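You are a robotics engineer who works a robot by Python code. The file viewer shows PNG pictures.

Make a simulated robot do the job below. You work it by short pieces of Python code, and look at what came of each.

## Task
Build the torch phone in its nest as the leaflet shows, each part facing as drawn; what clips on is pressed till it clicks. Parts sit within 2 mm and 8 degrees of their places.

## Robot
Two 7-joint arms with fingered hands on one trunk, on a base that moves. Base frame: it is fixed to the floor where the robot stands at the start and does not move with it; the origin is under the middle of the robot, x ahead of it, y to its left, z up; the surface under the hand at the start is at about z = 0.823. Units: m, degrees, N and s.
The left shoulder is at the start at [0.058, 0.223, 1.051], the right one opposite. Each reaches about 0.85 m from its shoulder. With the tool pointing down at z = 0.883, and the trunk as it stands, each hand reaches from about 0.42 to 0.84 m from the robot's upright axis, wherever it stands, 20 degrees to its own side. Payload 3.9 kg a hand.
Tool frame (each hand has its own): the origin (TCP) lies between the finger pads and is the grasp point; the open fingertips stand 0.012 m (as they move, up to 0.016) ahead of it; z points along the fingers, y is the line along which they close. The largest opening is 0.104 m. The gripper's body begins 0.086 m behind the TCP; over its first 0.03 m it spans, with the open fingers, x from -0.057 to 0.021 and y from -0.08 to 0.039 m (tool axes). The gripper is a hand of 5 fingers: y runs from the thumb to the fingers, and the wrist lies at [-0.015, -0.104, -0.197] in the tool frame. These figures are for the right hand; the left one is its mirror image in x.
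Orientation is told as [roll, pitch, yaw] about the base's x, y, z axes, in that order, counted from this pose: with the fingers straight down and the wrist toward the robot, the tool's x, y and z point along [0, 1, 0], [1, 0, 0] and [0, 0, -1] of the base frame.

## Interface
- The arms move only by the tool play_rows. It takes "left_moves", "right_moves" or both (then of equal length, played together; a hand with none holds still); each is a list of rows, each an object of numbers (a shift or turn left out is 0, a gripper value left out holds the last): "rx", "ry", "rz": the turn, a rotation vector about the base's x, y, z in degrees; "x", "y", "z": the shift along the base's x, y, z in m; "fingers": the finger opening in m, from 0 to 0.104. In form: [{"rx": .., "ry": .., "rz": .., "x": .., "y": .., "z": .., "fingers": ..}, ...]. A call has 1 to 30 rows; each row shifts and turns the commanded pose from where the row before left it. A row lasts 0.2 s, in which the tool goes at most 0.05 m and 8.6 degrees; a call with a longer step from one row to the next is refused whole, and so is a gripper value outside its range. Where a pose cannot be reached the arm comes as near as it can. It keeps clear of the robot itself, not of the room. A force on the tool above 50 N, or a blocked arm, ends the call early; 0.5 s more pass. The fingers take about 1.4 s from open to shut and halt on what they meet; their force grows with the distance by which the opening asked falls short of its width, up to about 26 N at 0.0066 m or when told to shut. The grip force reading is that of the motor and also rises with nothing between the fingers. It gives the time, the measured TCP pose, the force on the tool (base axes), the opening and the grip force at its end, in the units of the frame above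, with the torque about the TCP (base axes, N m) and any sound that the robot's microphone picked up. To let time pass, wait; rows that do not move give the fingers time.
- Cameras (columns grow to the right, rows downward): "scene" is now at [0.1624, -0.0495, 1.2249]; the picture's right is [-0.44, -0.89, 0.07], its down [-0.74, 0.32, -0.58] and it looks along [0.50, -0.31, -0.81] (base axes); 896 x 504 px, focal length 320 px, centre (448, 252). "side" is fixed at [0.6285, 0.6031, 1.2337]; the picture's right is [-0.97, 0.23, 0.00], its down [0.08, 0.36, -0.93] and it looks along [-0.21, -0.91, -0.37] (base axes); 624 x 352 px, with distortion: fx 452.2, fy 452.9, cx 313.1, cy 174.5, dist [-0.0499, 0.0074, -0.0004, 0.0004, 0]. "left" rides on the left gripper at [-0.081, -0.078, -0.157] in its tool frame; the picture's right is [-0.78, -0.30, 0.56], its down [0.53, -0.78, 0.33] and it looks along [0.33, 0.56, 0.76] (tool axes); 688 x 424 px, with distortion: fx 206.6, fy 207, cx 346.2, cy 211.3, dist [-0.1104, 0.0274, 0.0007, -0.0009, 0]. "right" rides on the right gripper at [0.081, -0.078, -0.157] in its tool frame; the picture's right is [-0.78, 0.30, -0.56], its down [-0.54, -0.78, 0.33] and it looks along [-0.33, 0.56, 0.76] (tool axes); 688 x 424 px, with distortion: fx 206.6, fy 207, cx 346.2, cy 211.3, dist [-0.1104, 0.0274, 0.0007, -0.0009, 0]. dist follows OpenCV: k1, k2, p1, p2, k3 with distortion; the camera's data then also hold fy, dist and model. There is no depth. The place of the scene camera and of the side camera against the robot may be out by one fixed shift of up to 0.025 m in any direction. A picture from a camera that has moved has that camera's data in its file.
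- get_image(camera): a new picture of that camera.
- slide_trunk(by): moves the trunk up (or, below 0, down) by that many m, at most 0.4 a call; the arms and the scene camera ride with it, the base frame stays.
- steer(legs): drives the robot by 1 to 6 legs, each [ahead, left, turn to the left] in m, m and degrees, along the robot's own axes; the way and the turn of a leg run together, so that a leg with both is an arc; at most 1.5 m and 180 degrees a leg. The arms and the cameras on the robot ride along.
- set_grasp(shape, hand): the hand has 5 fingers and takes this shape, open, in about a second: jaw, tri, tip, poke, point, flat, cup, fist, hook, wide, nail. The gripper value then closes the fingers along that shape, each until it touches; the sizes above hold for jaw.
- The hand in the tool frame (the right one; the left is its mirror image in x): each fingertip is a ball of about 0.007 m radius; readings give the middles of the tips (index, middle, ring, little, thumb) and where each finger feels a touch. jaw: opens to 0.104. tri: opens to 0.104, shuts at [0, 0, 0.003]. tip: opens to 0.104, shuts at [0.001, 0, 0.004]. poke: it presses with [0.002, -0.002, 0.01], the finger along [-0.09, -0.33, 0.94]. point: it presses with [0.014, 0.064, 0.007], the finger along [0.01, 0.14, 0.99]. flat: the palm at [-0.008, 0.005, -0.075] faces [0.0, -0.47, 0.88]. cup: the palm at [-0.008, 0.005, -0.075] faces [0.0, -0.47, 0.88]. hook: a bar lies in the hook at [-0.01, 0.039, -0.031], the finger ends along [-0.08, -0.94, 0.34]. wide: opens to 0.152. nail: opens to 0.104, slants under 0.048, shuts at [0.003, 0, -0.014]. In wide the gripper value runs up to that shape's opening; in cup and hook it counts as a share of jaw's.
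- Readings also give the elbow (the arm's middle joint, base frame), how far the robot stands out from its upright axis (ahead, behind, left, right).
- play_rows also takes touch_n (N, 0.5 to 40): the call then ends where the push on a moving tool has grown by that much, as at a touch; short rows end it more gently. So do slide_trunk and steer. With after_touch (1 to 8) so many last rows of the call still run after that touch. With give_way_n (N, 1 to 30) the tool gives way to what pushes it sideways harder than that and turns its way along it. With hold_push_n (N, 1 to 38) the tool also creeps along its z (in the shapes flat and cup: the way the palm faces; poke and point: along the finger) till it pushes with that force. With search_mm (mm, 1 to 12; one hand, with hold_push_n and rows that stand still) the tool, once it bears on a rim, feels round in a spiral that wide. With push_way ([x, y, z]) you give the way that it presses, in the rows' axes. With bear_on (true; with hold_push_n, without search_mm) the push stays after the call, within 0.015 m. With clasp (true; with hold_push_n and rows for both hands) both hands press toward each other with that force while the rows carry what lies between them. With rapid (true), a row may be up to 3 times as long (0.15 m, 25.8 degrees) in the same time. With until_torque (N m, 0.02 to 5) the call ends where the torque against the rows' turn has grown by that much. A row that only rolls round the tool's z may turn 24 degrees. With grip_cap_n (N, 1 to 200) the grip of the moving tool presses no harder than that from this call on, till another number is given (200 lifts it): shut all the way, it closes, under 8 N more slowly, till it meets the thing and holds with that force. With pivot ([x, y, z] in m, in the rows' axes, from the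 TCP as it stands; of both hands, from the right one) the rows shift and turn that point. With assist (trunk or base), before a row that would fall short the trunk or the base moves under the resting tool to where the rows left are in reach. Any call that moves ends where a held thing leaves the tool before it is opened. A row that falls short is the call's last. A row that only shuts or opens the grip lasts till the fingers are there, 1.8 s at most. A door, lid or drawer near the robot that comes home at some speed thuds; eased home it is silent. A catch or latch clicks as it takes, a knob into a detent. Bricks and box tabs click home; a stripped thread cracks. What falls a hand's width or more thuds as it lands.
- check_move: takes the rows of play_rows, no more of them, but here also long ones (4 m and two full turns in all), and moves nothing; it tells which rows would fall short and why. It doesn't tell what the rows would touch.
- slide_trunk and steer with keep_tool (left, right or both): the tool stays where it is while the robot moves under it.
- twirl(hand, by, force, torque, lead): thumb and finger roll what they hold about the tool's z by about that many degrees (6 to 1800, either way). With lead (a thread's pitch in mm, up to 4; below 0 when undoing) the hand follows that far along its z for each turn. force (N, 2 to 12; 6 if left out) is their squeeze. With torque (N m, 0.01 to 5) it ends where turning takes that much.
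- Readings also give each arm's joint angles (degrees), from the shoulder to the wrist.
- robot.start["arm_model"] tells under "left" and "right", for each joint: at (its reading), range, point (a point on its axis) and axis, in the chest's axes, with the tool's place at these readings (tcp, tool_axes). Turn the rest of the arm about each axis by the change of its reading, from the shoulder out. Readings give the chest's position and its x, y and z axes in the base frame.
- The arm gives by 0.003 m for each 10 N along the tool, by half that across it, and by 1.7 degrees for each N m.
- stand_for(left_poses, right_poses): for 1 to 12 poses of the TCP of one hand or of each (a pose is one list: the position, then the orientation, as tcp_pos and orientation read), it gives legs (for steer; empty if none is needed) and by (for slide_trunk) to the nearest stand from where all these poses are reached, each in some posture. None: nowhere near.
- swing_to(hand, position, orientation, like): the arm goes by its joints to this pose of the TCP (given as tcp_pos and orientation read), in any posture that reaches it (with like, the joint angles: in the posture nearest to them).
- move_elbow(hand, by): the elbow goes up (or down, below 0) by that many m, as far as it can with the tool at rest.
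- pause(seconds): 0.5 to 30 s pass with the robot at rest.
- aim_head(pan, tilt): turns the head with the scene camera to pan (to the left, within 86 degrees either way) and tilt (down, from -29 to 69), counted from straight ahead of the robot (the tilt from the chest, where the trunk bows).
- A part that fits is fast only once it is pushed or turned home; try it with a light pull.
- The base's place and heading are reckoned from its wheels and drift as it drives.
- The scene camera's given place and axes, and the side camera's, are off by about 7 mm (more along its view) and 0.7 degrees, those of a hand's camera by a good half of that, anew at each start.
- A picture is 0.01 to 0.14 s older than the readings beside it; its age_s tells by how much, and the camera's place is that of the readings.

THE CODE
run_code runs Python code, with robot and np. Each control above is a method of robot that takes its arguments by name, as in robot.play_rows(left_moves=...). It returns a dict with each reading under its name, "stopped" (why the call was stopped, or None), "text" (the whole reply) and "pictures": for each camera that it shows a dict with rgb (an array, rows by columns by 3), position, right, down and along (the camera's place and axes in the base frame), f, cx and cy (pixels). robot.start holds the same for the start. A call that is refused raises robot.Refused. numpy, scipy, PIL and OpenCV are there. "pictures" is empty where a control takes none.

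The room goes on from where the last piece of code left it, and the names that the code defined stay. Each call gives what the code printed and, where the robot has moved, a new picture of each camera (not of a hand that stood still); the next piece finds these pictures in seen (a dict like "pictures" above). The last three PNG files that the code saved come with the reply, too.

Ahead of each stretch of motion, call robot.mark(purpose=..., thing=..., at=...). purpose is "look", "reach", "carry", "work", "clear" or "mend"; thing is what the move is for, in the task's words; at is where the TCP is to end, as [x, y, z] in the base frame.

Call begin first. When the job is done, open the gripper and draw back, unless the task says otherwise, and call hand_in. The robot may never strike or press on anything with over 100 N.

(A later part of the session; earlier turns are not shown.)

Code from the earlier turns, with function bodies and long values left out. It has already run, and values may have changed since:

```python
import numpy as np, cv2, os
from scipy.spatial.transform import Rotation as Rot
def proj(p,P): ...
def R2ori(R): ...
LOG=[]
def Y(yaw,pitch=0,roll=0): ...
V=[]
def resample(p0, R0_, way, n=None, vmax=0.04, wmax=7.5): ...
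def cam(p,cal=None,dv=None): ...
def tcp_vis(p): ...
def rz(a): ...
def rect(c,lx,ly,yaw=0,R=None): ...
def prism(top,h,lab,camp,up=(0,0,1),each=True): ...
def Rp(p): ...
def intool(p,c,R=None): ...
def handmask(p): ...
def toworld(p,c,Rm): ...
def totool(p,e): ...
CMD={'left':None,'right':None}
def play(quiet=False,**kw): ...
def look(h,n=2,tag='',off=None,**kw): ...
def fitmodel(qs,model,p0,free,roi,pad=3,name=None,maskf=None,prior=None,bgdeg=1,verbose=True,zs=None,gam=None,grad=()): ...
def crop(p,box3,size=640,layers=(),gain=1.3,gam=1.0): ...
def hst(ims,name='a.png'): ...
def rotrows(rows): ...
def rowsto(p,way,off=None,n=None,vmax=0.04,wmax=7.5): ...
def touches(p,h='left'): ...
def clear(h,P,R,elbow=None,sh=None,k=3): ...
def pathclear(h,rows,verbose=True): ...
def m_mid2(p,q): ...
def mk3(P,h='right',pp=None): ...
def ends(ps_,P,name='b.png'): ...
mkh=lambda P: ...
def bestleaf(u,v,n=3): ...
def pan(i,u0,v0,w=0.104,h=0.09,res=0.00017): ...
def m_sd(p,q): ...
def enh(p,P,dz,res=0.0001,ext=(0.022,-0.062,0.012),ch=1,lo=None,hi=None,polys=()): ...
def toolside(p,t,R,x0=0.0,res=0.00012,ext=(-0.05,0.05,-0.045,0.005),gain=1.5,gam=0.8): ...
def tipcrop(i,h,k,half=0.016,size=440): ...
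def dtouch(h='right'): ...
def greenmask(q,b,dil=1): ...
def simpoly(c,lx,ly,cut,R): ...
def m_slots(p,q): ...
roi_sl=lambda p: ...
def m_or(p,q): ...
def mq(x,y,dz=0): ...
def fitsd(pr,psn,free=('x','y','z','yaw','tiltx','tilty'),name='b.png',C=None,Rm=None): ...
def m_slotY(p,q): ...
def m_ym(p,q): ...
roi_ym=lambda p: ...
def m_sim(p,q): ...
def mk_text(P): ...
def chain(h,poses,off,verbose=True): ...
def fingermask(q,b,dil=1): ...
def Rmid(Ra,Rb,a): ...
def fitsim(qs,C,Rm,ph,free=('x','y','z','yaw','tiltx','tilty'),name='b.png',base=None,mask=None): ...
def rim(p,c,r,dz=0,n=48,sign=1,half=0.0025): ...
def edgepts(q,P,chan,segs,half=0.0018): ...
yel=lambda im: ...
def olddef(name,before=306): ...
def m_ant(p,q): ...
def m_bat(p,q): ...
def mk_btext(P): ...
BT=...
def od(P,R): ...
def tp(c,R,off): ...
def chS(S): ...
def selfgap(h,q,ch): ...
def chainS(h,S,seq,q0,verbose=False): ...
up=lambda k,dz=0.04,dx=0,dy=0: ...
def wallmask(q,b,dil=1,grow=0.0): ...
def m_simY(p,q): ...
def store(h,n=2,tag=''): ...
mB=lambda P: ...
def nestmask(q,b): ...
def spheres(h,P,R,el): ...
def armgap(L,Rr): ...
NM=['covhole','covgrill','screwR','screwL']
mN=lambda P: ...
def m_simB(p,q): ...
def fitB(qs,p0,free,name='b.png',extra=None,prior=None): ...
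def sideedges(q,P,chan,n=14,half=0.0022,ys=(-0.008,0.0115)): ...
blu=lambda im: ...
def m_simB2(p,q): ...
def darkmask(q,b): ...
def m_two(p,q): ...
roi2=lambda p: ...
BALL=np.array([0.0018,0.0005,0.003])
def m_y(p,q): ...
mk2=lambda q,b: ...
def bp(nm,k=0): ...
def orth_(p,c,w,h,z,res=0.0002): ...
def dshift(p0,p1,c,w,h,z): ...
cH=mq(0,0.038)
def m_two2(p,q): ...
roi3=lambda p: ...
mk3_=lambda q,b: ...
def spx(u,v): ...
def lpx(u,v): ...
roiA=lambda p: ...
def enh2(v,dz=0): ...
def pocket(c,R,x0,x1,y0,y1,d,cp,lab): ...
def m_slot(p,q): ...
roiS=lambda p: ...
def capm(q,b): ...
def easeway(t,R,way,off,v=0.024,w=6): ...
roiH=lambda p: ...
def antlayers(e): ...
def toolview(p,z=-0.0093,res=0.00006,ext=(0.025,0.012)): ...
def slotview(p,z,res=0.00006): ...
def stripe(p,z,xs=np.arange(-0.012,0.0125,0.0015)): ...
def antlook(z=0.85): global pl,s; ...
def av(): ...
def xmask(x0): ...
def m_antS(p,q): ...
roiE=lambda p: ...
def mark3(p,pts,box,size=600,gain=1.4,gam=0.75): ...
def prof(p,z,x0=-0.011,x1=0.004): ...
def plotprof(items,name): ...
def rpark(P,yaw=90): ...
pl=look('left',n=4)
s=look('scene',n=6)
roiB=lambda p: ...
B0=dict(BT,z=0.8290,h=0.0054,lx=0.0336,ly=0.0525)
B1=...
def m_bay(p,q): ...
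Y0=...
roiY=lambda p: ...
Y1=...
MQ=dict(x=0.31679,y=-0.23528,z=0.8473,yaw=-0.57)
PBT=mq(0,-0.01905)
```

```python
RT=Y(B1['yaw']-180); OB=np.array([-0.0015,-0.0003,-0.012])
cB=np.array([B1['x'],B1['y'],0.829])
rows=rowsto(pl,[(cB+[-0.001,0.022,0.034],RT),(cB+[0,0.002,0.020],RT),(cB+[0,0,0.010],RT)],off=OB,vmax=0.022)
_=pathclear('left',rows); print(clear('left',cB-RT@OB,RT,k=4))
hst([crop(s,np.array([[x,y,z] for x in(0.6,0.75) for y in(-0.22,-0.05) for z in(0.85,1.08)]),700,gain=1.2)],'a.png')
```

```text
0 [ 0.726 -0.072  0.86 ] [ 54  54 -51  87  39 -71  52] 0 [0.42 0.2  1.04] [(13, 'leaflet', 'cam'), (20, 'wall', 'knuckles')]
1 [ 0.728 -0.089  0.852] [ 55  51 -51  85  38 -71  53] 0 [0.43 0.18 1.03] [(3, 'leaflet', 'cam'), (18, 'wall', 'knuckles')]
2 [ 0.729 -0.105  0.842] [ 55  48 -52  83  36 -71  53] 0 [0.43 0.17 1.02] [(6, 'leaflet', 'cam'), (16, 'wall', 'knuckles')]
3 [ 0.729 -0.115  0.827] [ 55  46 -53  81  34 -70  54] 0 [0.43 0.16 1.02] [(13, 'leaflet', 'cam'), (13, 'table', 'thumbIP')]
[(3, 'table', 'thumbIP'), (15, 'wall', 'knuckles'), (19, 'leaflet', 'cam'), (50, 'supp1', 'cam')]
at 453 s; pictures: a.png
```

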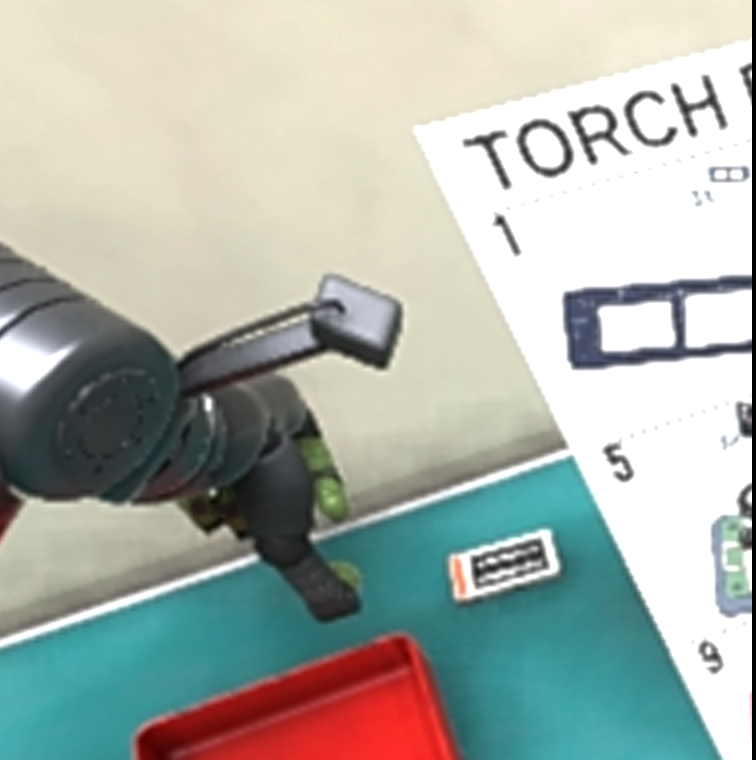

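```python
wayB=[(cB+[0.003,0.045,0.040],Y(5)),(cB+[0.004,0.025,0.030],Y(7)),(cB+[0.002,0.008,0.019],Y(1)),(cB+[0,0,0.009],RT)]
rows=rowsto(pl,wayB,off=OB,vmax=0.012,wmax=5)
_=pathclear('left',rows); print(robot.check_move(left_moves=rows)['text'][:60])
t,R=tcp_vis(pl)
for w in rows:
    t=t+[w[k] for k in 'xyz']; R=Rot.from_rotvec(np.radians([w[k] for k in('rx','ry','rz')])).as_matrix()@R
    print(np.round(t+R@[0,-0.058,-0.016],3),end=' ')
```

```text
0 [ 0.727 -0.06   0.863] [ 54  54 -50  88  38 -73  56] 0 [0.42 0.2  1.04] [(19, 'leaflet', 'cam'), (20, 'wall', 'knuckles')]
1 [ 0.73  -0.066  0.859] [ 55  52 -51  86  35 -76  60] 0 [0.43 0.19 1.03] [(17, 'leaflet', 'cam'), (17, 'wall', 'PIP')]
2 [ 0.732 -0.074  0.855] [ 56  50 -51  85  33 -78  63] 0 [0.43 0.18 1.03] [(15, 'wall', 'PIP'), (19, 'leaflet', 'cam')]
3 [ 0.733 -0.084  0.85 ] [ 56  48 -52  83  32 -78  64] 0 [0.43 0.17 1.03] [(15, 'wall', 'PIP'), (22, 'leaflet', 'cam')]
4 [ 0.732 -0.094  0.844] [ 56  47 -52  82  31 -78  64] 0 [0.43 0.16 1.02] [(15, 'wall', 'PIP'), (23, 'leaflet', 'cam')]
5 [ 0.731 -0.103  0.838] [ 56  46 -53  82  32 -76  61] 0 [0.43 0.16 1.02] [(16, 'wall', 'PIP'), (21, 'leaflet', 'cam')]
6 [ 0.73  -0.109  0.832] [ 55  46 -53  81  33 -73  58] 0 [0.43 0.16 1.02] [(16, 'wall', 'knuckles'), (17, 'leaflet', 'cam')]
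7 [ 0.729 -0.115  0.826] [ 55  46 -53  81  35 -69  54] 0 [0.43 0.16 1.02] [(12, 'table', 'thumbIP'), (14, 'leaflet', 'cam')]
every row is in reach
left fingertips at the last pose, as n
[ 0.67  -0.06   0.879] [ 0.674 -0.071  0.875] [ 0.676 -0.081  0.871] [ 0.677 -0.092  0.866] [ 0.676 -0.101  0.86 ] [ 0.675 -0.106  0.855] [ 0.674 -0.109  0.848] [ 0.674 -0.11   0.842]
at 453 s; pictures: scene, side
```

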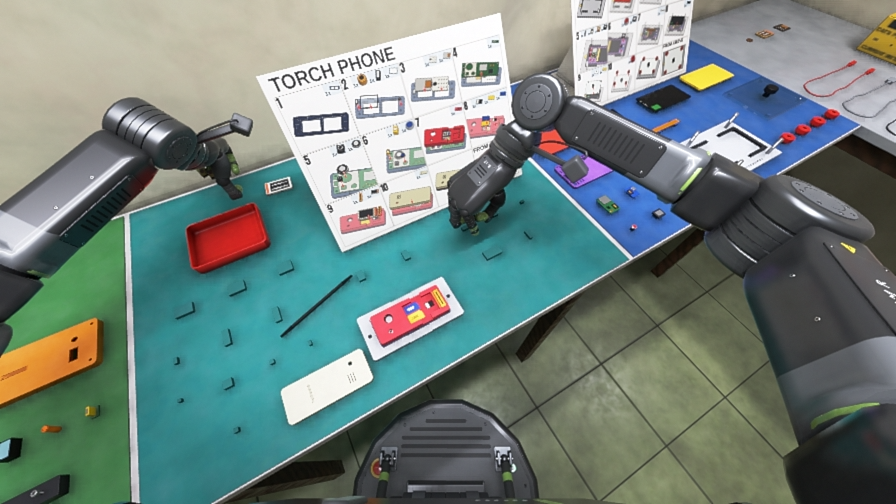

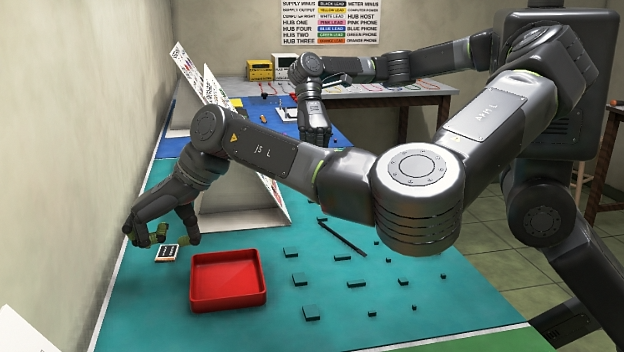

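```python
rowsIn=rows
r=play(left_moves=rows,touch_n=3)
pl=look('left',n=4,off=OB)
BD={k:B1[k] for k in('ky','klx','kly','oy','olx','oly','blur')}; BD.update(lx=0.034,ly=0.053,h=0.0055,ky=0.003,klx=0.028,kly=0.040,oy=-0.023,olx=0.032,oly=0.005)
def m_batT(p,q):
    c=np.array([p['x'],p['y'],p['z']]); R=Rp(p)
    return prism(rect(c,p['lx'],p['ly'],R=R),p['h'],'b',q['position'],R[:,2])+[('k',rect(c+R@[0,p['ky'],0],p['klx'],p['kly'],R=R),None),('o',rect(c+R@[0,p['oy'],0],p['olx'],p['oly'],R=R),None)]
B2=fitmodel([cam(pl)],m_bat,dict(B1,**BD),['x','y','z','yaw'],roiB,pad=2,bgdeg=2,maskf=lambda q,bb:mk_btext(B1)(q,bb)|capm(q,bb),name='a.png'); print(intool(pl,[B2['x'],B2['y'],B2['z']]))
```

```text
t=456.7 stopped=None
 left pos [0.7246, -0.1011, 0.8255] ori [0.1, 0.0, -4.9] F [-0.1, 0.3, 0.2] meanF None gap 0.0404 grip 0.0
   tips [-0.0012, 0.0266, -0.014] [-0.0013, -0.0281, -0.0152] touch None
view 452 left n 0 med 0.00 max 0.00 edges 0 0.00 [ 0.    0.   -1.17] [  3.6 -11.7   0. ] []
  tcp [ 0.7291 -0.1146  0.8258] [0.1, -0.01, -5.96] point [ 0.72863 -0.1161   0.83777] vis-cmd [-2.3  1.4 -0.2]
x=730.51(0.24) y=-115.65(0.21) z=826.84(0.42) yaw=174.49(0.26) rms 20.0
[-0.88  1.52 -1.07]
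at 457 s; pictures: scene, left, side, a.png
```

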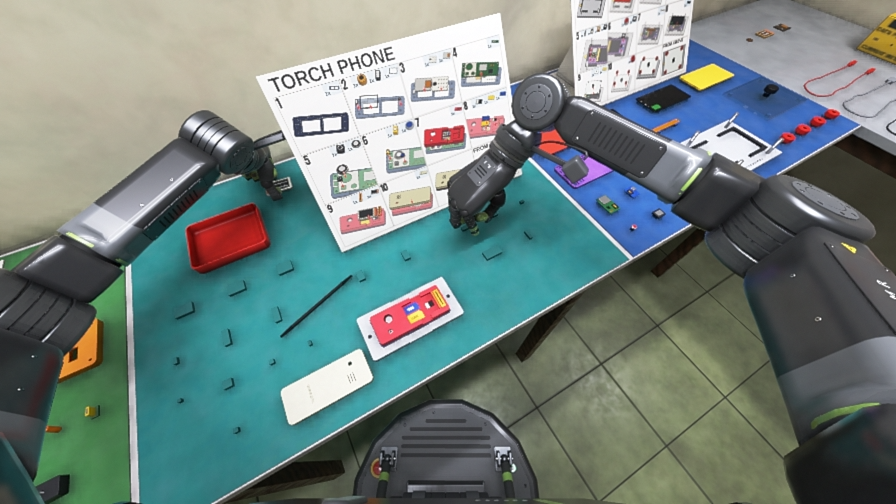

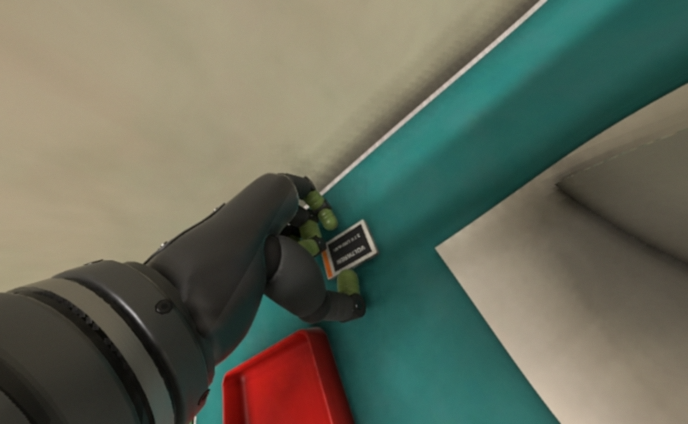

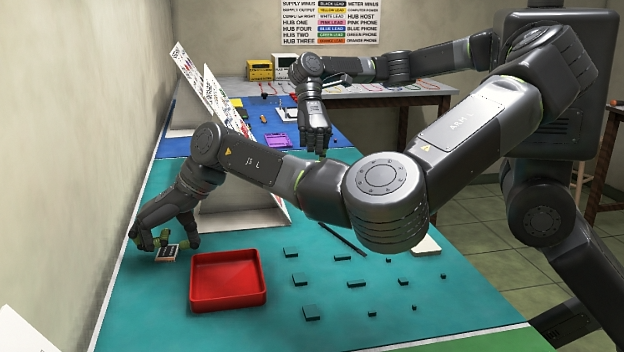

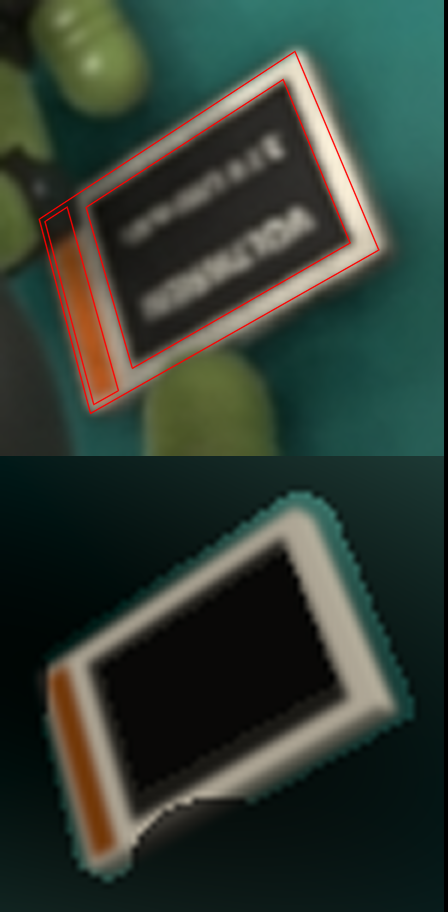

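```python
r=play(left_moves=[dict(z=-0.005,x=0.0006),dict(z=-0.002),dict(z=-0.0015),dict(z=-0.0015),dict(z=-0.0015),dict(z=-0.001)],touch_n=2)
pl=look('left',n=4,off=OB); print(touches(pl)); dtouch('left')
mkB=lambda P:(lambda q,bb:mk_btext(P)(q,bb)|capm(q,bb))
t,R=tcp_vis(pl); zt=t[2]+0.0068+0.0055
B3=fitmodel([cam(pl)],m_bat,dict(B2,z=zt),['x','y','yaw'],roiB,pad=2,bgdeg=2,maskf=mkB(B2),grad=('b',),name='a.png'); print(intool(pl,[B3['x'],B3['y'],B3['z']]))
B3f=fitmodel([cam(pl)],m_bat,B3,['x','y','z','yaw'],roiB,pad=2,bgdeg=2,maskf=mkB(B2),grad=('b',)); print(intool(pl,[B3f['x'],B3f['y'],B3f['z']]))
```

```text
t=458.3 stopped=stopped in row 6 (left hand): the force on the tool changed by as much as was asked; the commanded pose now lies on the row's line, as far along as the tool got
 left pos [0.7236, -0.1013, 0.8166] ori [0.1, -0.1, -4.9] F [-1.2, 0.8, 1.4] meanF None gap 0.0404 grip 0.0
   tips [-0.0021, 0.0275, -0.0141] [-0.0013, -0.0281, -0.0152] touch [[-0.0051, 0.0234, -0.0076], None, None, None, None]
 stopped in row 6 (left hand): the force on the tool changed by as much as was asked; the commanded pose now lies on the row's line, as far along as the tool got
view 453 left n 0 med 0.00 max 0.00 edges 0 0.00 [ 0.    0.   -1.17] [  3.6 -11.7   0. ] []
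  tcp [ 0.7301 -0.114   0.8168] [0.09, 0.06, -5.92] point [ 0.72963 -0.11547  0.82877] vis-cmd [0. 0. 0.]
[[752.8, -121.5, 824.3], None, None, None, None]
   d [-3.  -4.1  6.5] None
x=729.69(0.02) y=-116.55(0.02) yaw=174.15(0.07) rms 7.1
[ -2.56  -0.13 -12.3 ]
x=730.02(0.09) y=-116.32(0.06) z=828.46(0.16) yaw=174.15(0.07) rms 6.9
[ -2.3    0.18 -11.69]
at 458 s; pictures: scene, left, side, a.png
```

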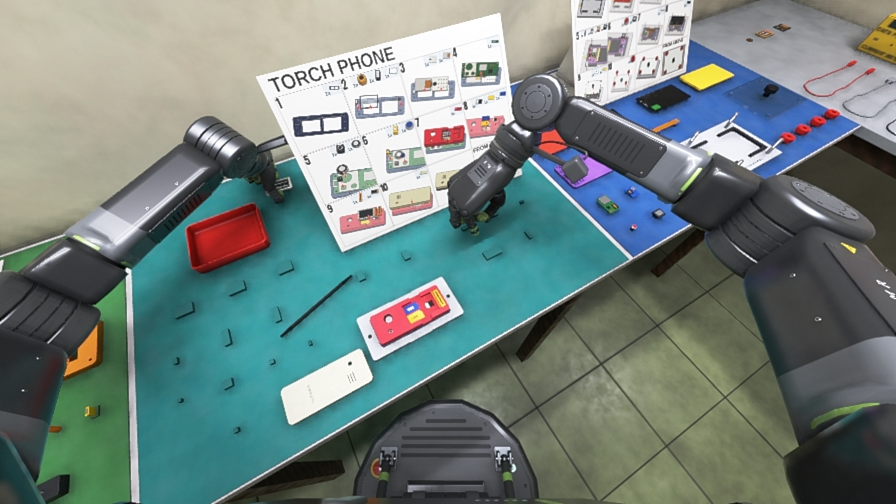

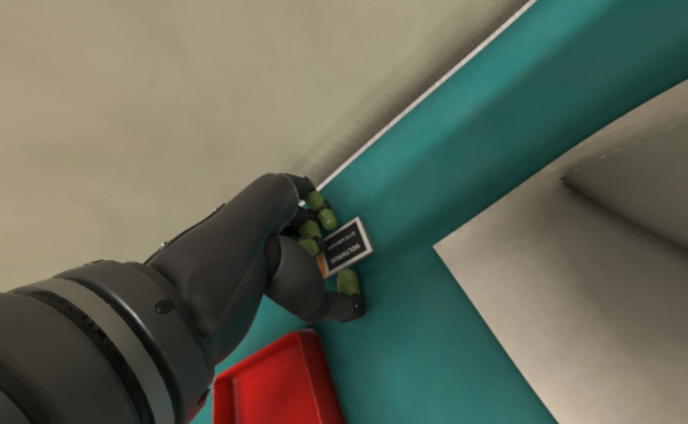

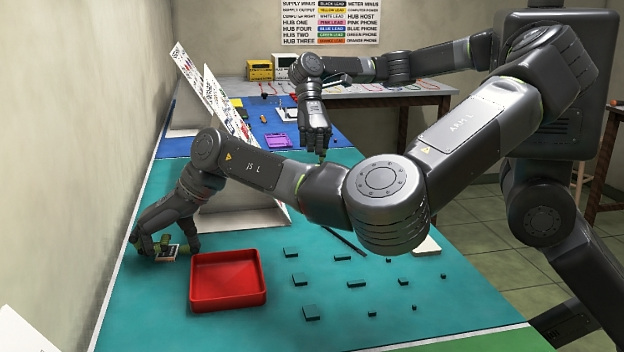

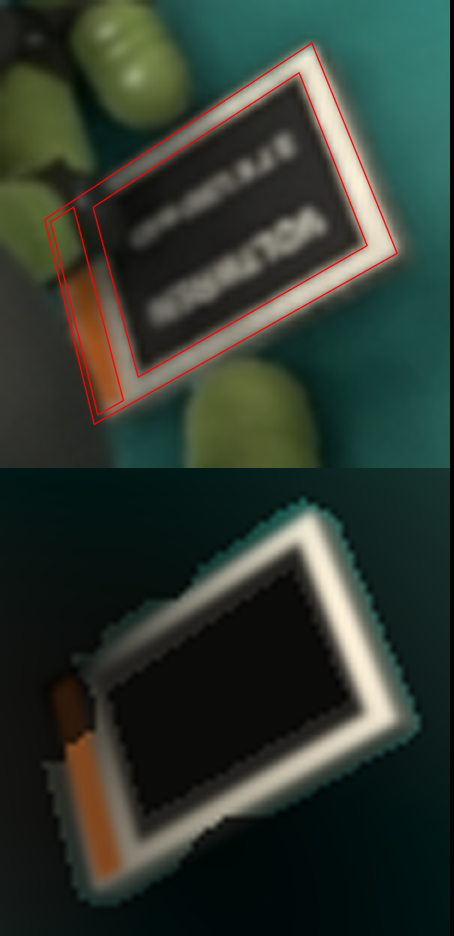

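```python
r=play(left_moves=[dict(y=-0.0011),dict(),dict(fingers=0.0),dict(),dict()],hold_push_n=3,push_way=[0,0,-1],grip_cap_n=6); dtouch('left')
pl=look('left',n=2,off=OB)
robot.mark(purpose='carry',thing='battery',at=[0.3166,-0.2555,0.835])
r=play(left_moves=[dict(z=0.002),dict(z=0.003),dict(z=0.004),dict()]); dtouch('left')
pl=look('left',n=4,off=OB); t,R=tcp_vis(pl); c=t+R@[-0.001,0,-0.012]
mkB=lambda P:(lambda q,bb:mk_btext(P)(q,bb)|capm(q,bb)|(handmask(q)[bb[1]:bb[3],bb[0]:bb[2]]>0)&(np.arange(bb[0],bb[2])[None,:]<326) if q['cam']=='left' else mk_btext(P)(q,bb)|capm(q,bb))
P0=dict(B3,x=c[0],y=c[1],z=c[2],tiltx=0,tilty=0)
B4=fitmodel([cam(pl)],m_bat,P0,['x','y','z','yaw','tiltx','tilty'],roiB,pad=2,bgdeg=2,maskf=mkB(P0),grad=('b',),name='a.png'); print(intool(pl,[B4['x'],B4['y'],B4['z']]))
```

```text
t=460.6 stopped=None
 left pos [0.7251, -0.1023, 0.8156] ori [0.2, 0.0, -4.9] F [-0.9, 0.8, 3.3] meanF [0.61, 0.01, 2.42] gap 0.0298 grip 6.0
   tips [-0.0022, 0.0209, -0.0143] [-0.0018, -0.023, -0.0149] touch [[-0.0011, 0.0172, -0.0095], None, None, None, [0.0003, -0.0165, -0.01]]
   d [ 1.1 -3.7  4.8] [2.1 6.5 4.9]
view 454 left n 0 med 0.00 max 0.00 edges 0 0.00 [ 0.    0.   -1.17] [  3.6 -11.7   0. ] []
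  tcp [ 0.7276 -0.1147  0.8161] [0.12, 0.12, -5.9] point [ 0.72713 -0.11622  0.82812] vis-cmd [0. 0. 0.]
t=461.5 stopped=None
 left pos [0.7238, -0.101, 0.822] ori [0.1, -0.1, -4.8] F [0.2, -0.2, -0.5] meanF None gap 0.0296 grip 6.0
   tips [-0.0022, 0.0209, -0.0143] [-0.0018, -0.023, -0.0149] touch [[-0.0004, 0.0177, -0.0099], None, None, None, [0.0007, -0.0173, -0.01]]
   d [ 1.8 -3.2  4.4] [2.5 5.7 4.9]
view 455 left n 0 med 0.00 max 0.00 edges 0 0.00 [ 0.    0.   -1.17] [  3.6 -11.7   0. ] []
  tcp [ 0.7296 -0.1146  0.8232] [0.08, 0.03, -5.97] point [ 0.72913 -0.11608  0.83517] vis-cmd [ 2.   0.1 -1.9]
x=729.23(0.12) y=-115.86(0.08) z=834.44(0.21) yaw=174.05(0.08) tiltx=-2.18(0.17) tilty=0.06(0.16) rms 4.9
[ -1.27  -0.22 -11.27]
at 462 s; pictures: scene, left, side, a.png
```

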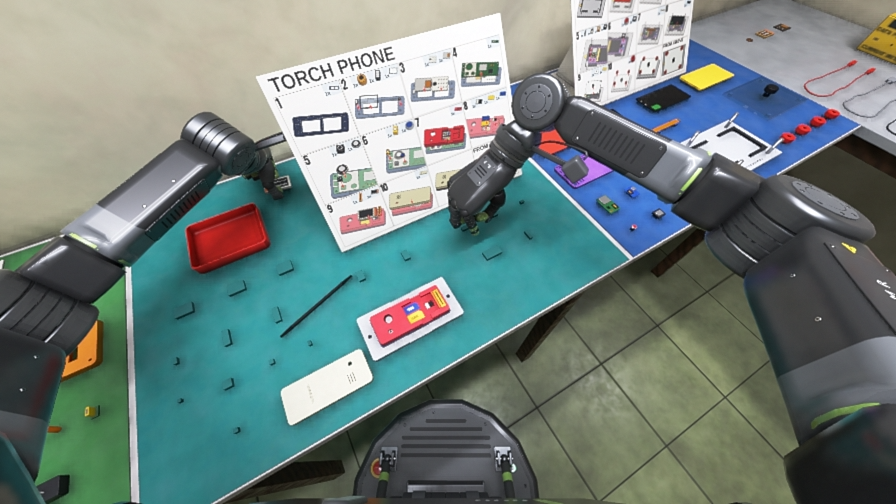

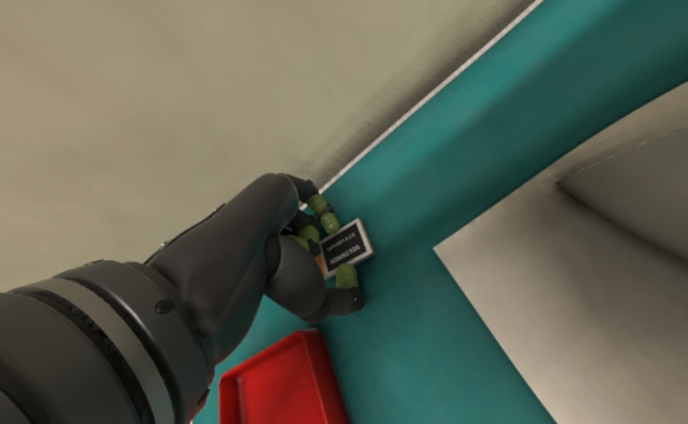

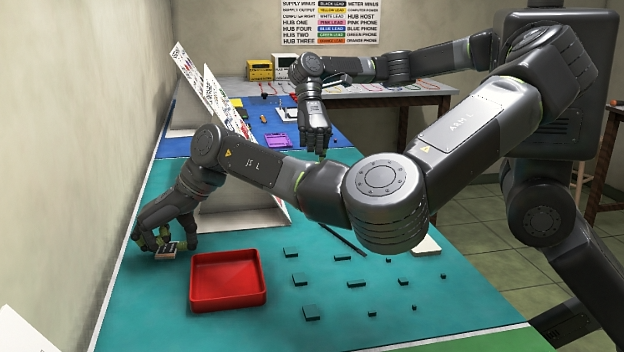

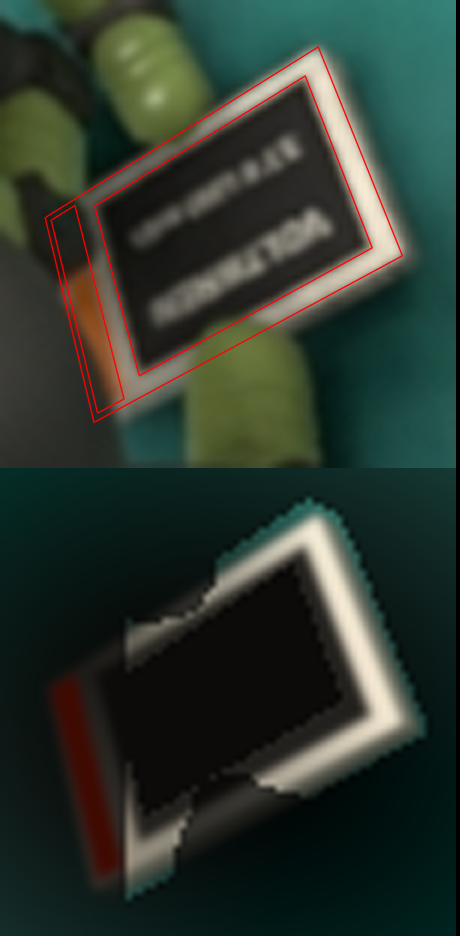

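```python
OB,RBo=totool(pl,B4); t,R=tcp_vis(pl)
dy=B4['yaw']-R2ori(R)[2]; print(dy); RTP=Y(MQ['yaw']-dy); print(R2ori(RTP))
way=[(cB+[0.002,0.008,0.019],Y(1)),(cB+[0.004,0.025,0.030],Y(7)),(cB+[0.002,0.05,0.042],Y(4)),(np.array([0.69,-0.04,0.885]),Y(-12)),(np.array([0.56,-0.04,0.89]),Y(-55)),(np.array([0.45,-0.085,0.89]),Y(-100)),(np.array([0.36,-0.185,0.885]),Y(-150)),(PBT+[0,0,0.018],RTP)]
rows=rowsto(pl,way[:3],off=OB,vmax=0.013,wmax=5)
n1=len(rows); t2=way[2][0]-way[2][1]@OB
rows+=rotrows(resample(t2,way[2][1],[(np.array(w[0])-w[1]@OB,w[1]) for w in way[3:]],vmax=0.03,wmax=7.8)); print(n1,len(rows))
_=pathclear('left',rows); print(armgap(rows,[{}]*len(rows)))
print(robot.check_move(left_moves=[{k:sum(w[k] for w in rows[i:i+2]) for k in rows[0]} for i in range(0,len(rows),2)])['text'][:300])
```

```text
180.01953152777514
[  0.           0.         179.41046847]
6 30
0 [ 0.73  -0.111  0.83 ] [ 55  46 -52  81  32 -73  58] 0 [0.43 0.15 1.02] [(16, 'wall', 'knuckles'), (17, 'table', 'thumbIP')]
1 [ 0.732 -0.105  0.838] [ 55  46 -51  82  31 -76  61] 0 [0.43 0.15 1.02] [(16, 'wall', 'PIP'), (21, 'leaflet', 'cam')]
2 [ 0.733 -0.096  0.844] [ 55  46 -51  82  31 -78  63] 0 [0.43 0.16 1.02] [(15, 'wall', 'PIP'), (23, 'leaflet', 'cam')]
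3 [ 0.733 -0.086  0.849] [ 55  47 -50  83  31 -79  63] 0 [0.43 0.16 1.02] [(15, 'wall', 'PIP'), (22, 'leaflet', 'cam')]
4 [ 0.732 -0.076  0.854] [ 55  49 -50  85  33 -78  62] 0 [0.43 0.17 1.03] [(16, 'wall', 'PIP'), (18, 'leaflet', 'cam')]
5 [ 0.731 -0.066  0.859] [ 54  51 -49  86  34 -77  61] 0 [0.43 0.18 1.03] [(16, 'wall', 'PIP'), (18, 'leaflet', 'cam')]
6 [ 0.711 -0.053  0.865] [ 52  57 -48  93  39 -73  55] 0 [0.41 0.22 1.04] [(24, 'leaflet', 'cam'), (35, 'wall', 'knuckles')]
7 [ 0.691 -0.04   0.872] [ 49  63 -48  98  45 -68  50] 0 [0.4  0.24 1.05] [(53, 'wall', 'knuckles'), (55, 'leaflet', 'cam')]
8 [ 0.669 -0.039  0.873] [ 47  68 -48 103  49 -64  45] 0 [0.39 0.26 1.07] [(60, 'table', 'thumbIP'), (74, 'wall', 'knuckles')]
9 [ 0.645 -0.039  0.874] [ 45  72 -48 107  53 -59  39] 0 [0.38 0.28 1.08] [(61, 'table', 'thumbIP'), (97, 'wall', 'knuckles')]
10 [ 0.622 -0.039  0.875] [ 43  75 -48 110  58 -55  33] 0 [0.37 0.29 1.09] [(61, 'table', 'thumbIP'), (120, 'wall', 'knuckles')]
11 [ 0.599 -0.039  0.876] [ 42  79 -49 113  63 -51  25] 0 [0.36 0.3  1.1 ] [(62, 'table', 'thumbIP'), (110, 'leaflet', 'knuckles')]
12 [ 0.576 -0.039  0.877] [ 41  82 -49 116  69 -47  17] 0 [0.35 0.31 1.11] [(63, 'table', 'thumbIP'), (95, 'leaflet', 'PIP')]
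13 [ 0.554 -0.042  0.878] [ 40  84 -50 118  75 -45   8] 0 [0.34 0.32 1.12] [(64, 'table', 'thumbIP'), (81, 'leaflet', 'PIP')]
14 [ 0.536 -0.05   0.878] [ 40  84 -50 119  80 -45  -1] 0 [0.34 0.32 1.12] [(64, 'table', 'thumbIP'), (68, 'leaflet', 'PIP')]
15 [ 0.517 -0.058  0.878] [ 40  83 -50 120  85 -45 -10] 0 [0.34 0.32 1.12] [(62, 'leaflet', 'PIP'), (64, 'table', 'thumbIP')]
16 [ 0.498 -0.065  0.878] [ 40  82 -50 121  89 -47 -19] 0 [0.35 0.31 1.12] [(64, 'leaflet', 'knuckles'), (64, 'table', 'thumbIP')]
17 [ 0.479 -0.073  0.878] [ 41  81 -50 122  93 -50 -26] 0 [0.35 0.31 1.11] [(64, 'table', 'thumbIP'), (66, 'leaflet', 'knuckles')]
18 [ 0.46  -0.081  0.878] [ 41  79 -50 123  95 -53 -32] 0 [0.36 0.31 1.1 ] [(64, 'table', 'thumbIP'), (73, 'leaflet', 'knuckles')]
19 [ 0.444 -0.093  0.877] [ 42  76 -50 123  97 -57 -37] 0 [0.36 0.3  1.09] [(63, 'table', 'thumbIP'), (79, 'leaflet', 'little')]
20 [ 0.43  -0.108  0.876] [ 44  71 -51 122  97 -62 -42] 0 [0.38 0.28 1.07] [(63, 'table', 'thumbIP'), (82, 'leaflet', 'little')]
21 [ 0.416 -0.124  0.876] [ 46  67 -52 122  98 -66 -45] 0 [0.39 0.26 1.06] [(62, 'table', 'thumbIP'), (91, 'leaflet', 'little')]
22 [ 0.402 -0.139  0.875] [ 48  62 -53 121  98 -71 -49] 0 [0.4  0.24 1.05] [(61, 'table', 'thumbIP'), (103, 'leaflet', 'thumb')]
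23 [ 0.388 -0.155  0.874] [ 51  57 -55 119  98 -75 -52] 0 [0.41 0.21 1.03] [(60, 'table', 'thumbIP'), (99, 'leaflet', 'thumb')]
24 [ 0.374 -0.17   0.873] [ 53  52 -57 118  99 -79 -55] 0 [0.42 0.19 1.02] [(60, 'table', 'thumbIP'), (99, 'leaflet', 'thumb')]
25 [ 0.36  -0.186  0.873] [ 55  47 -59 116  99 -82 -59] 0 [0.43 0.16 1.02] [(59, 'table', 'thumbIP'), (103, 'leaflet', 'thumb')]
26 [ 0.349 -0.203  0.868] [ 56  41 -61 113  99 -86 -63] 0 [0.44 0.13 1.01] [(54, 'table', 'thumbIP'), (108, 'leaflet', 'wrist')]
27 [ 0.338 -0.221  0.863] [ 58  36 -64 110  99 -89 -67] 0 [0.44 0.1  1.  ] [(49, 'table', 'thumbIP'), (113, 'leaflet', 'wrist')]
28 [ 0.327 -0.238  0.858] [ 59  30 -66 106  99 -92 -72] 0 [0.44 0.07 1.  ] [(44, 'table', 'thumbIP'), (114, 'leaflet', 'fore0.3')]
29 [ 0.316 -0.255  0.853] [ 60  25 -68 102  99 -95 -77] 0 [0.44 0.03 1.  ] [(39, 'table', 'thumbIP'), (114, 'leaflet', 'fore0.4')]
[240, 247, 256, 263, 268, 274, 270, 273, 270, 270, 276, 284, 296, 284, 262, 242, 225, 210, 196, 178, 159, 141, 125, 112, 101, 92, 77, 69, 56, 36]
every row is in reach
left fingertips at the last pose, as now bent (base frame): [[0.293, -0.25, 0.869], [0.317, -0.26, 0.914], [0.32, -0.277, 0.92], [0.321, -0.289, 0.925], [0.337, -0.249, 0.87]]
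at 462 s; pictures: scene, side
```

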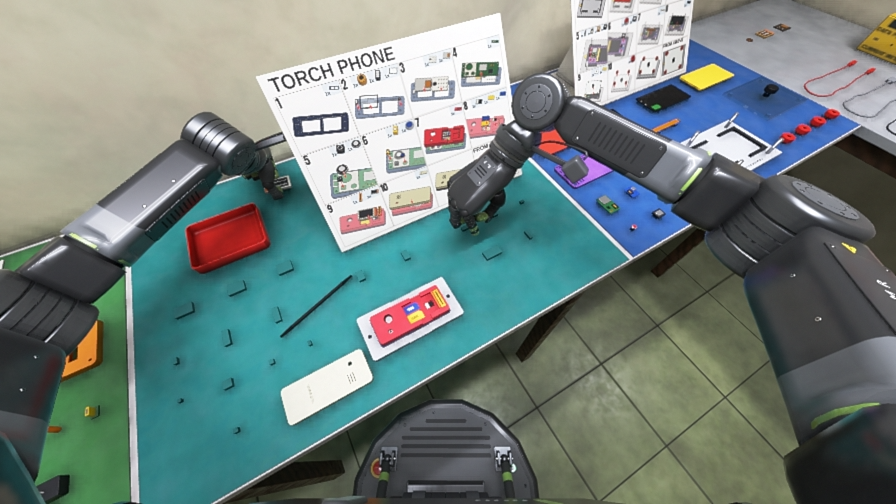

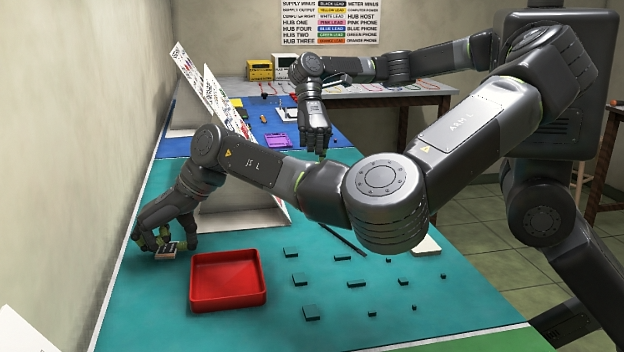

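```python
r=play(left_moves=rows); dtouch('left'); CMD['left']=None
pl=look('left',n=4,off=OB); pr=look('right',n=4,names=NM,off=BALL); s=look('scene',n=4)
e=dict(B4,**toworld(pl,OB,RBo)); print({k:round(float(e[k]),5) for k in('x','y','z','yaw','tiltx','tilty')})
box=rect([e['x'],e['y'],0.856],0.07,0.085)
hst([crop(v,box,560,layers=[l for l in m_bat(e,cam(v)) if l[0] in('b','k','o')],gain=1.1) for v in (pl,pr,s)],'a.png')
```

```text
t=468.6 stopped=None
 left pos [0.3159, -0.251, 0.8533] ori [-0.2, -0.1, -179.2] F [0.2, 0.2, -0.1] meanF None gap 0.0295 grip 6.1
   tips [-0.0022, 0.0209, -0.0143] [-0.0018, -0.023, -0.0149] touch [[0.0005, 0.0174, -0.0097], None, None, None, [-0.0001, -0.0174, -0.0088]]
   d [ 2.7 -3.5  4.6] [1.7 5.6 6.1]
view 456 left n 3 med 0.03 max 0.03 edges 44 0.06 [-0.02 -0.   -1.23] [ 4.5 -6.   0.9] ['screwL', 'covhole', 'covgrill']
  tcp [ 0.3177 -0.2578  0.8532] [-0.23, -0.06, 179.69] point [ 0.31797 -0.2566   0.86444] vis-cmd [0. 0. 0.]
view 457 right n 1 med 0.06 max 0.06 edges 51 0.06 [ 0.01  0.01 -1.19] [-2.7 -5.8  0.4] ['screwR']
  tcp [ 0.385  -0.4016  0.8809] [0.12, 0.52, 89.86] point [ 0.38323 -0.4011   0.87794] vis-cmd [-0.8 -1.7 -0.1]
view 458 scene n 13 med 0.10 max 0.20 edges 62 0.10 [-0.06  0.02 -1.31] [ 8.9  2.3 -0.1] ['screwL', 'covhole', 'covgrill', 'spudL']
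{'x': 0.31797, 'y': -0.2566, 'z': 0.86444, 'yaw': -0.28625, 'tiltx': -1.86715, 'tilty': 0.1507}
at 469 s; pictures: scene, left, side, a.png
```

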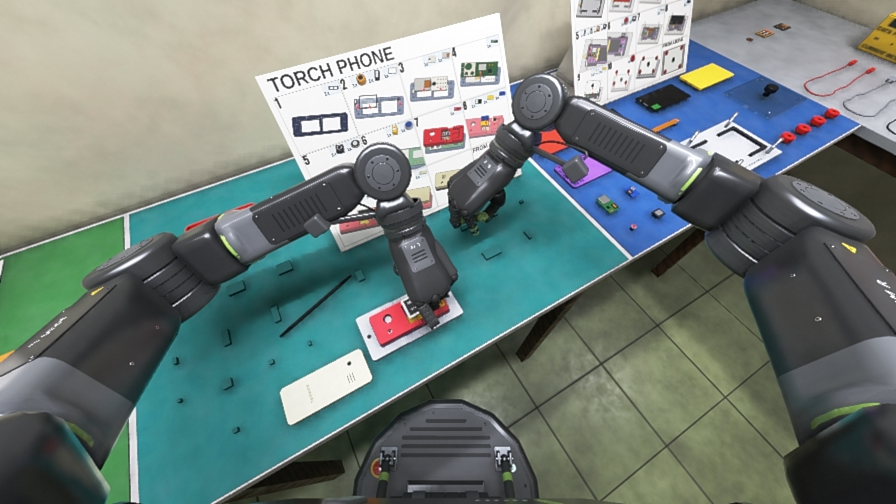

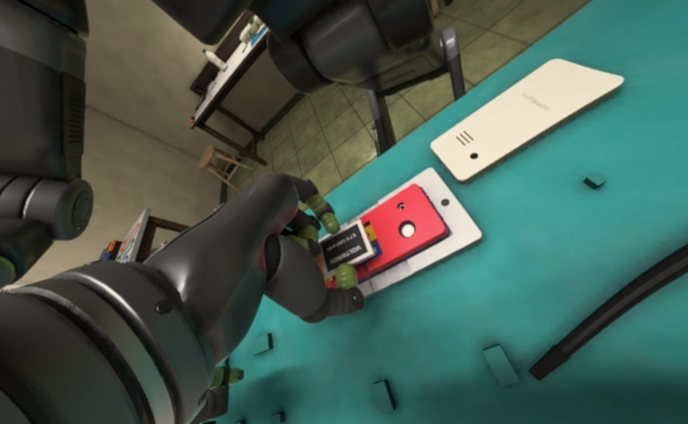

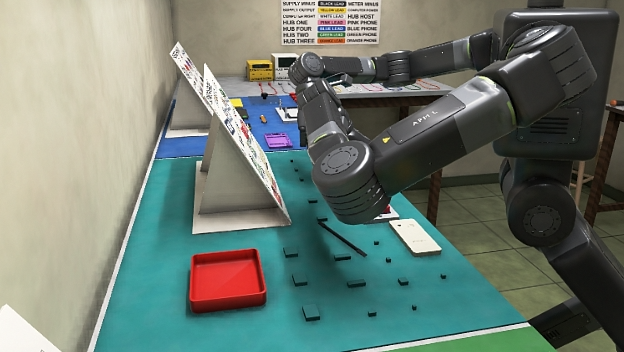

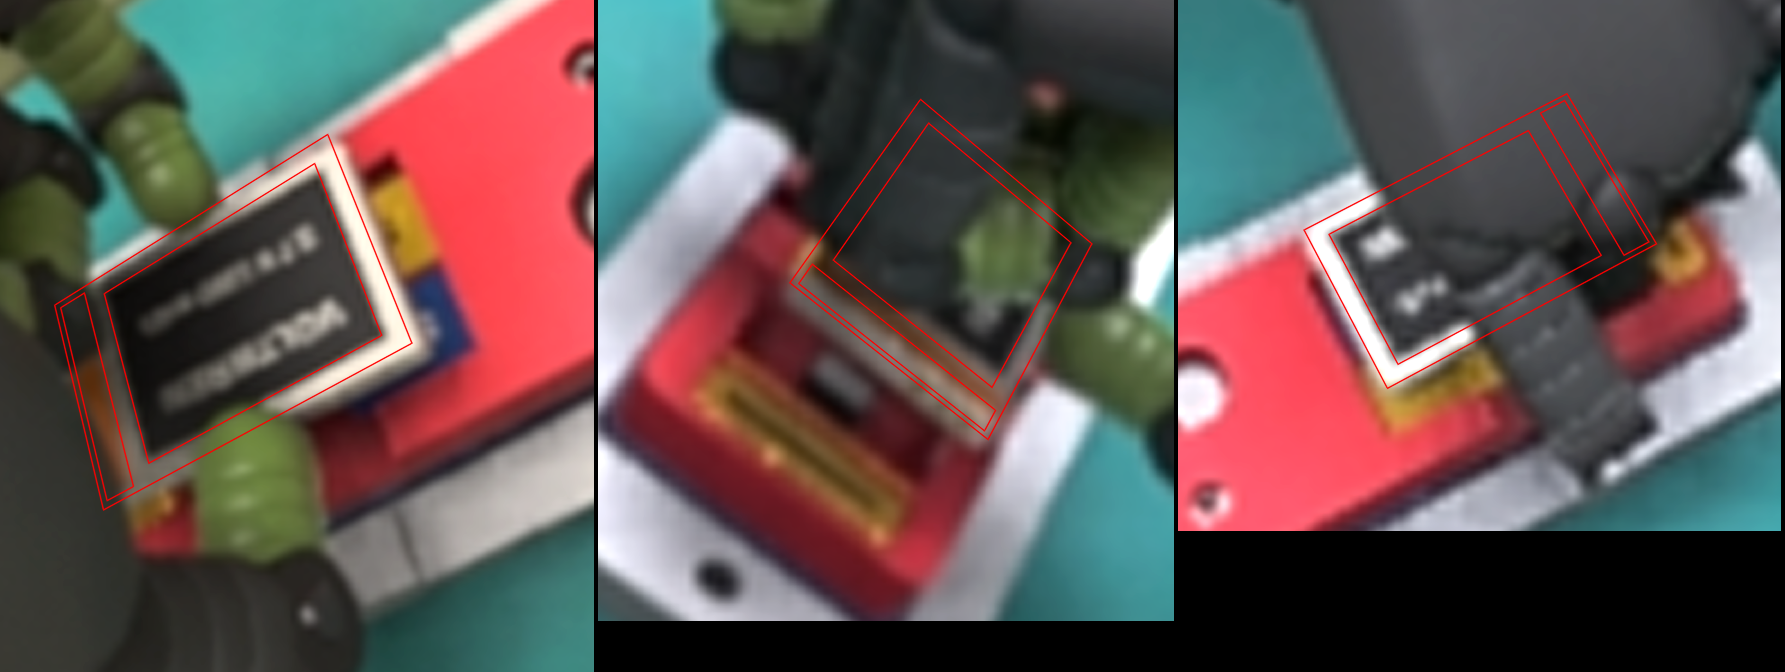

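```python
def regmask(P,regs):
    def f(q,b):
        c=np.array([P['x'],P['y'],P['z']]); R=Rp(P); m=np.zeros((b[3]-b[1],b[2]-b[0]),np.uint8)
        for x0,x1,y0,y1,z0 in regs[q['cam']]:
            W=np.array([c+R@[x,y,z] for x in(x0,x1) for y in(y0,y1) for z in(z0,0)])
            cv2.fillConvexPoly(m,cv2.convexHull(np.round((proj(q,W)-b[:2])*16).astype(np.int32)),1,shift=4)
        return (m==0)|mkB(P)(q,b)
    return f
REG=dict(left=[(-0.0158,0.0165,-0.024,0.0262,0)],scene=[(-0.0165,0.016,0.013,0.0255,0)],right=[(-0.002,0.016,-0.0265,-0.013,-0.002)])
def fitbat(ps,e,free=('x','y','z','yaw','tiltx','tilty'),name='a.png',reg=None,**kw):
    for it in range(2):
        e=fitmodel([cam(p) for p in ps],m_bat,e,list(free),roiB,pad=1,bgdeg=0,maskf=regmask(e,reg or REG),grad=('b',),name=name if it else None,verbose=bool(it),zs=8,**kw)
    return e
e1=fitbat([pl],e,name=None); e2=fitbat([pl,s],e1,name=None); e3=fitbat([pl,s,pr],e2)
```

```text
x=317.29(0.32) y=-257.18(0.23) z=862.43(0.61) yaw=-0.39(0.24) tiltx=-5.36(0.60) tilty=0.10(0.49) rms 10.8
x=318.57(0.07) y=-256.21(0.05) z=864.93(0.20) yaw=0.03(0.18) tiltx=-5.71(0.56) tilty=-1.30(0.29) rms 11.1
x=318.55(0.06) y=-256.22(0.04) z=865.08(0.09) yaw=-0.00(0.16) tiltx=-6.33(0.29) tilty=-1.15(0.27) rms 10.8
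at 469 s; pictures: a.png
```

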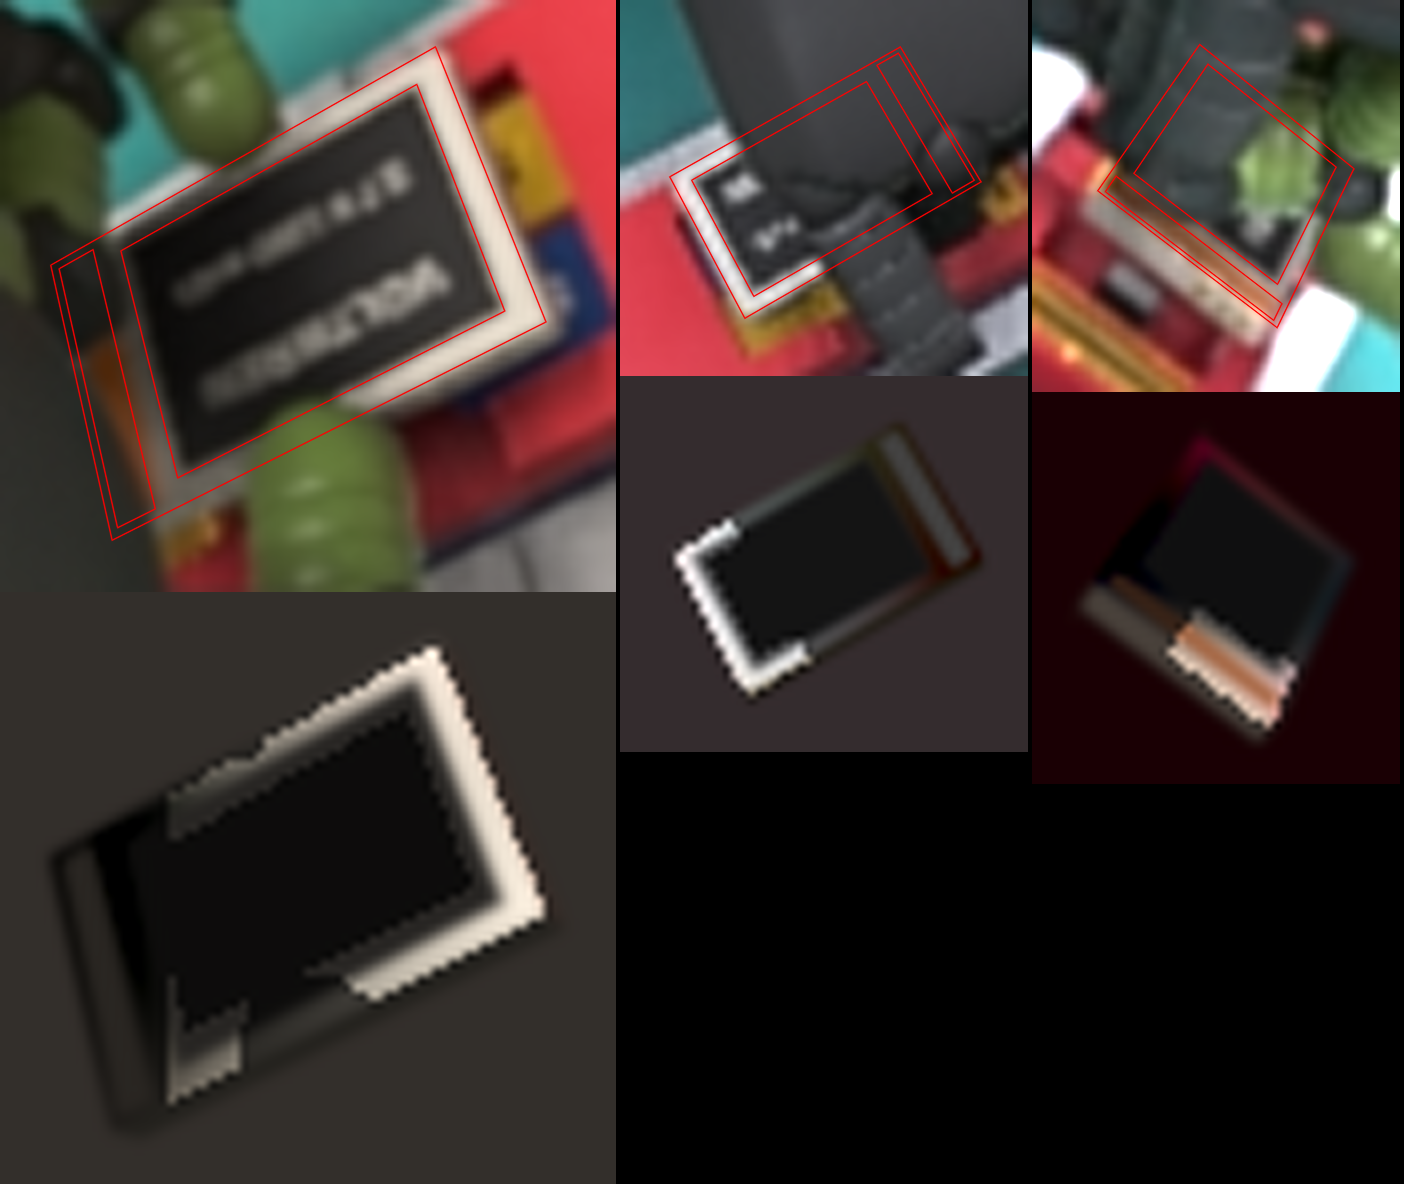

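```python
def goto_obj(p,e,tg,Rdes,n=3,still=1,**kw):
    h=p['cam']; c,Rm=totool(p,e); Rt=Rdes@Rm.T; t,R=tcp_vis(p)
    rows=rotrows(resample(t,R,[(np.array(tg)-Rt@c,Rt)],n=n))
    print('move',np.round((np.array(tg)-Rt@c-t)*1e3,2),np.round(np.degrees(Rot.from_matrix(Rt@R.T).as_rotvec()),2))
    return rows+[dict()]*still,c,Rm
rows,OB,RBo=goto_obj(pl,e3,PBT+[0,0,0.0082],Rp(dict(yaw=MQ['yaw'],tiltx=0.0,tilty=0)))
print(armgap(rows,[{}]*len(rows)))
r=play(left_moves=rows); dtouch('left')
pl=look('left',n=4,off=OB); pr=look('right',n=4,names=NM,off=BALL); s=look('scene',n=4)
e=dict(e3,**toworld(pl,OB,RBo)); print({k:round(float(e[k]),5) for k in('x','y','z','yaw','tiltx','tilty')})
e4=fitbat([pl,s,pr],e); print(PBT)
```

```text
move [-2.2   3.22 -9.67] [ 6.34  1.12 -0.5 ]
[31, 27, 21, 21]
t=469.7 stopped=None
 left pos [0.3126, -0.2474, 0.8454] ori [-6.5, -1.1, -179.6] F [1.1, 0.0, 0.5] meanF None gap 0.0295 grip 6.1
   tips [-0.0022, 0.0209, -0.0143] [-0.0018, -0.023, -0.0149] touch [[0.0007, 0.0168, -0.0099], None, None, None, [-0.0005, -0.0169, -0.0092]]
   d [ 2.9 -4.1  4.4] [1.3 6.1 5.7]
view 459 left n 3 med 0.08 max 0.10 edges 41 0.05 [ 0.03  0.   -1.05] [ 4.1 -5.4 -0.3] ['screwL', 'covhole', 'covgrill']
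  tcp [ 0.3164 -0.2549  0.8444] [-6.49, -1.12, 179.23] point [ 0.31747 -0.25461  0.85639] vis-cmd [ 1.  -0.3  0.9]
view 460 right n 0 med 0.00 max 0.00 edges 50 0.05 [-0.05  0.   -1.2 ] [-2.7 -5.3  0.5] []
  tcp [ 0.3851 -0.4014  0.881 ] [0.11, 0.58, 89.86] point [ 0.38329 -0.40089  0.87801] vis-cmd [-0.7 -1.4  0. ]
view 461 scene n 15 med 0.08 max 0.22 edges 57 0.09 [-0.05 -0.   -1.3 ] [ 8.8  2.2 -0.2] ['screwL', 'covhole', 'covgrill', 'spudL']
{'x': 0.31747, 'y': -0.25461, 'z': 0.85639, 'yaw': -0.60364, 'tiltx': -0.07062, 'tilty': -0.11471}
x=317.32(0.06) y=-254.66(0.04) z=856.11(0.11) yaw=-0.75(0.14) tiltx=0.19(0.33) tilty=0.18(0.26) rms 11.0
[ 0.31660049 -0.25432906  0.8473    ]
at 470 s; pictures: scene, left, side, a.png
```

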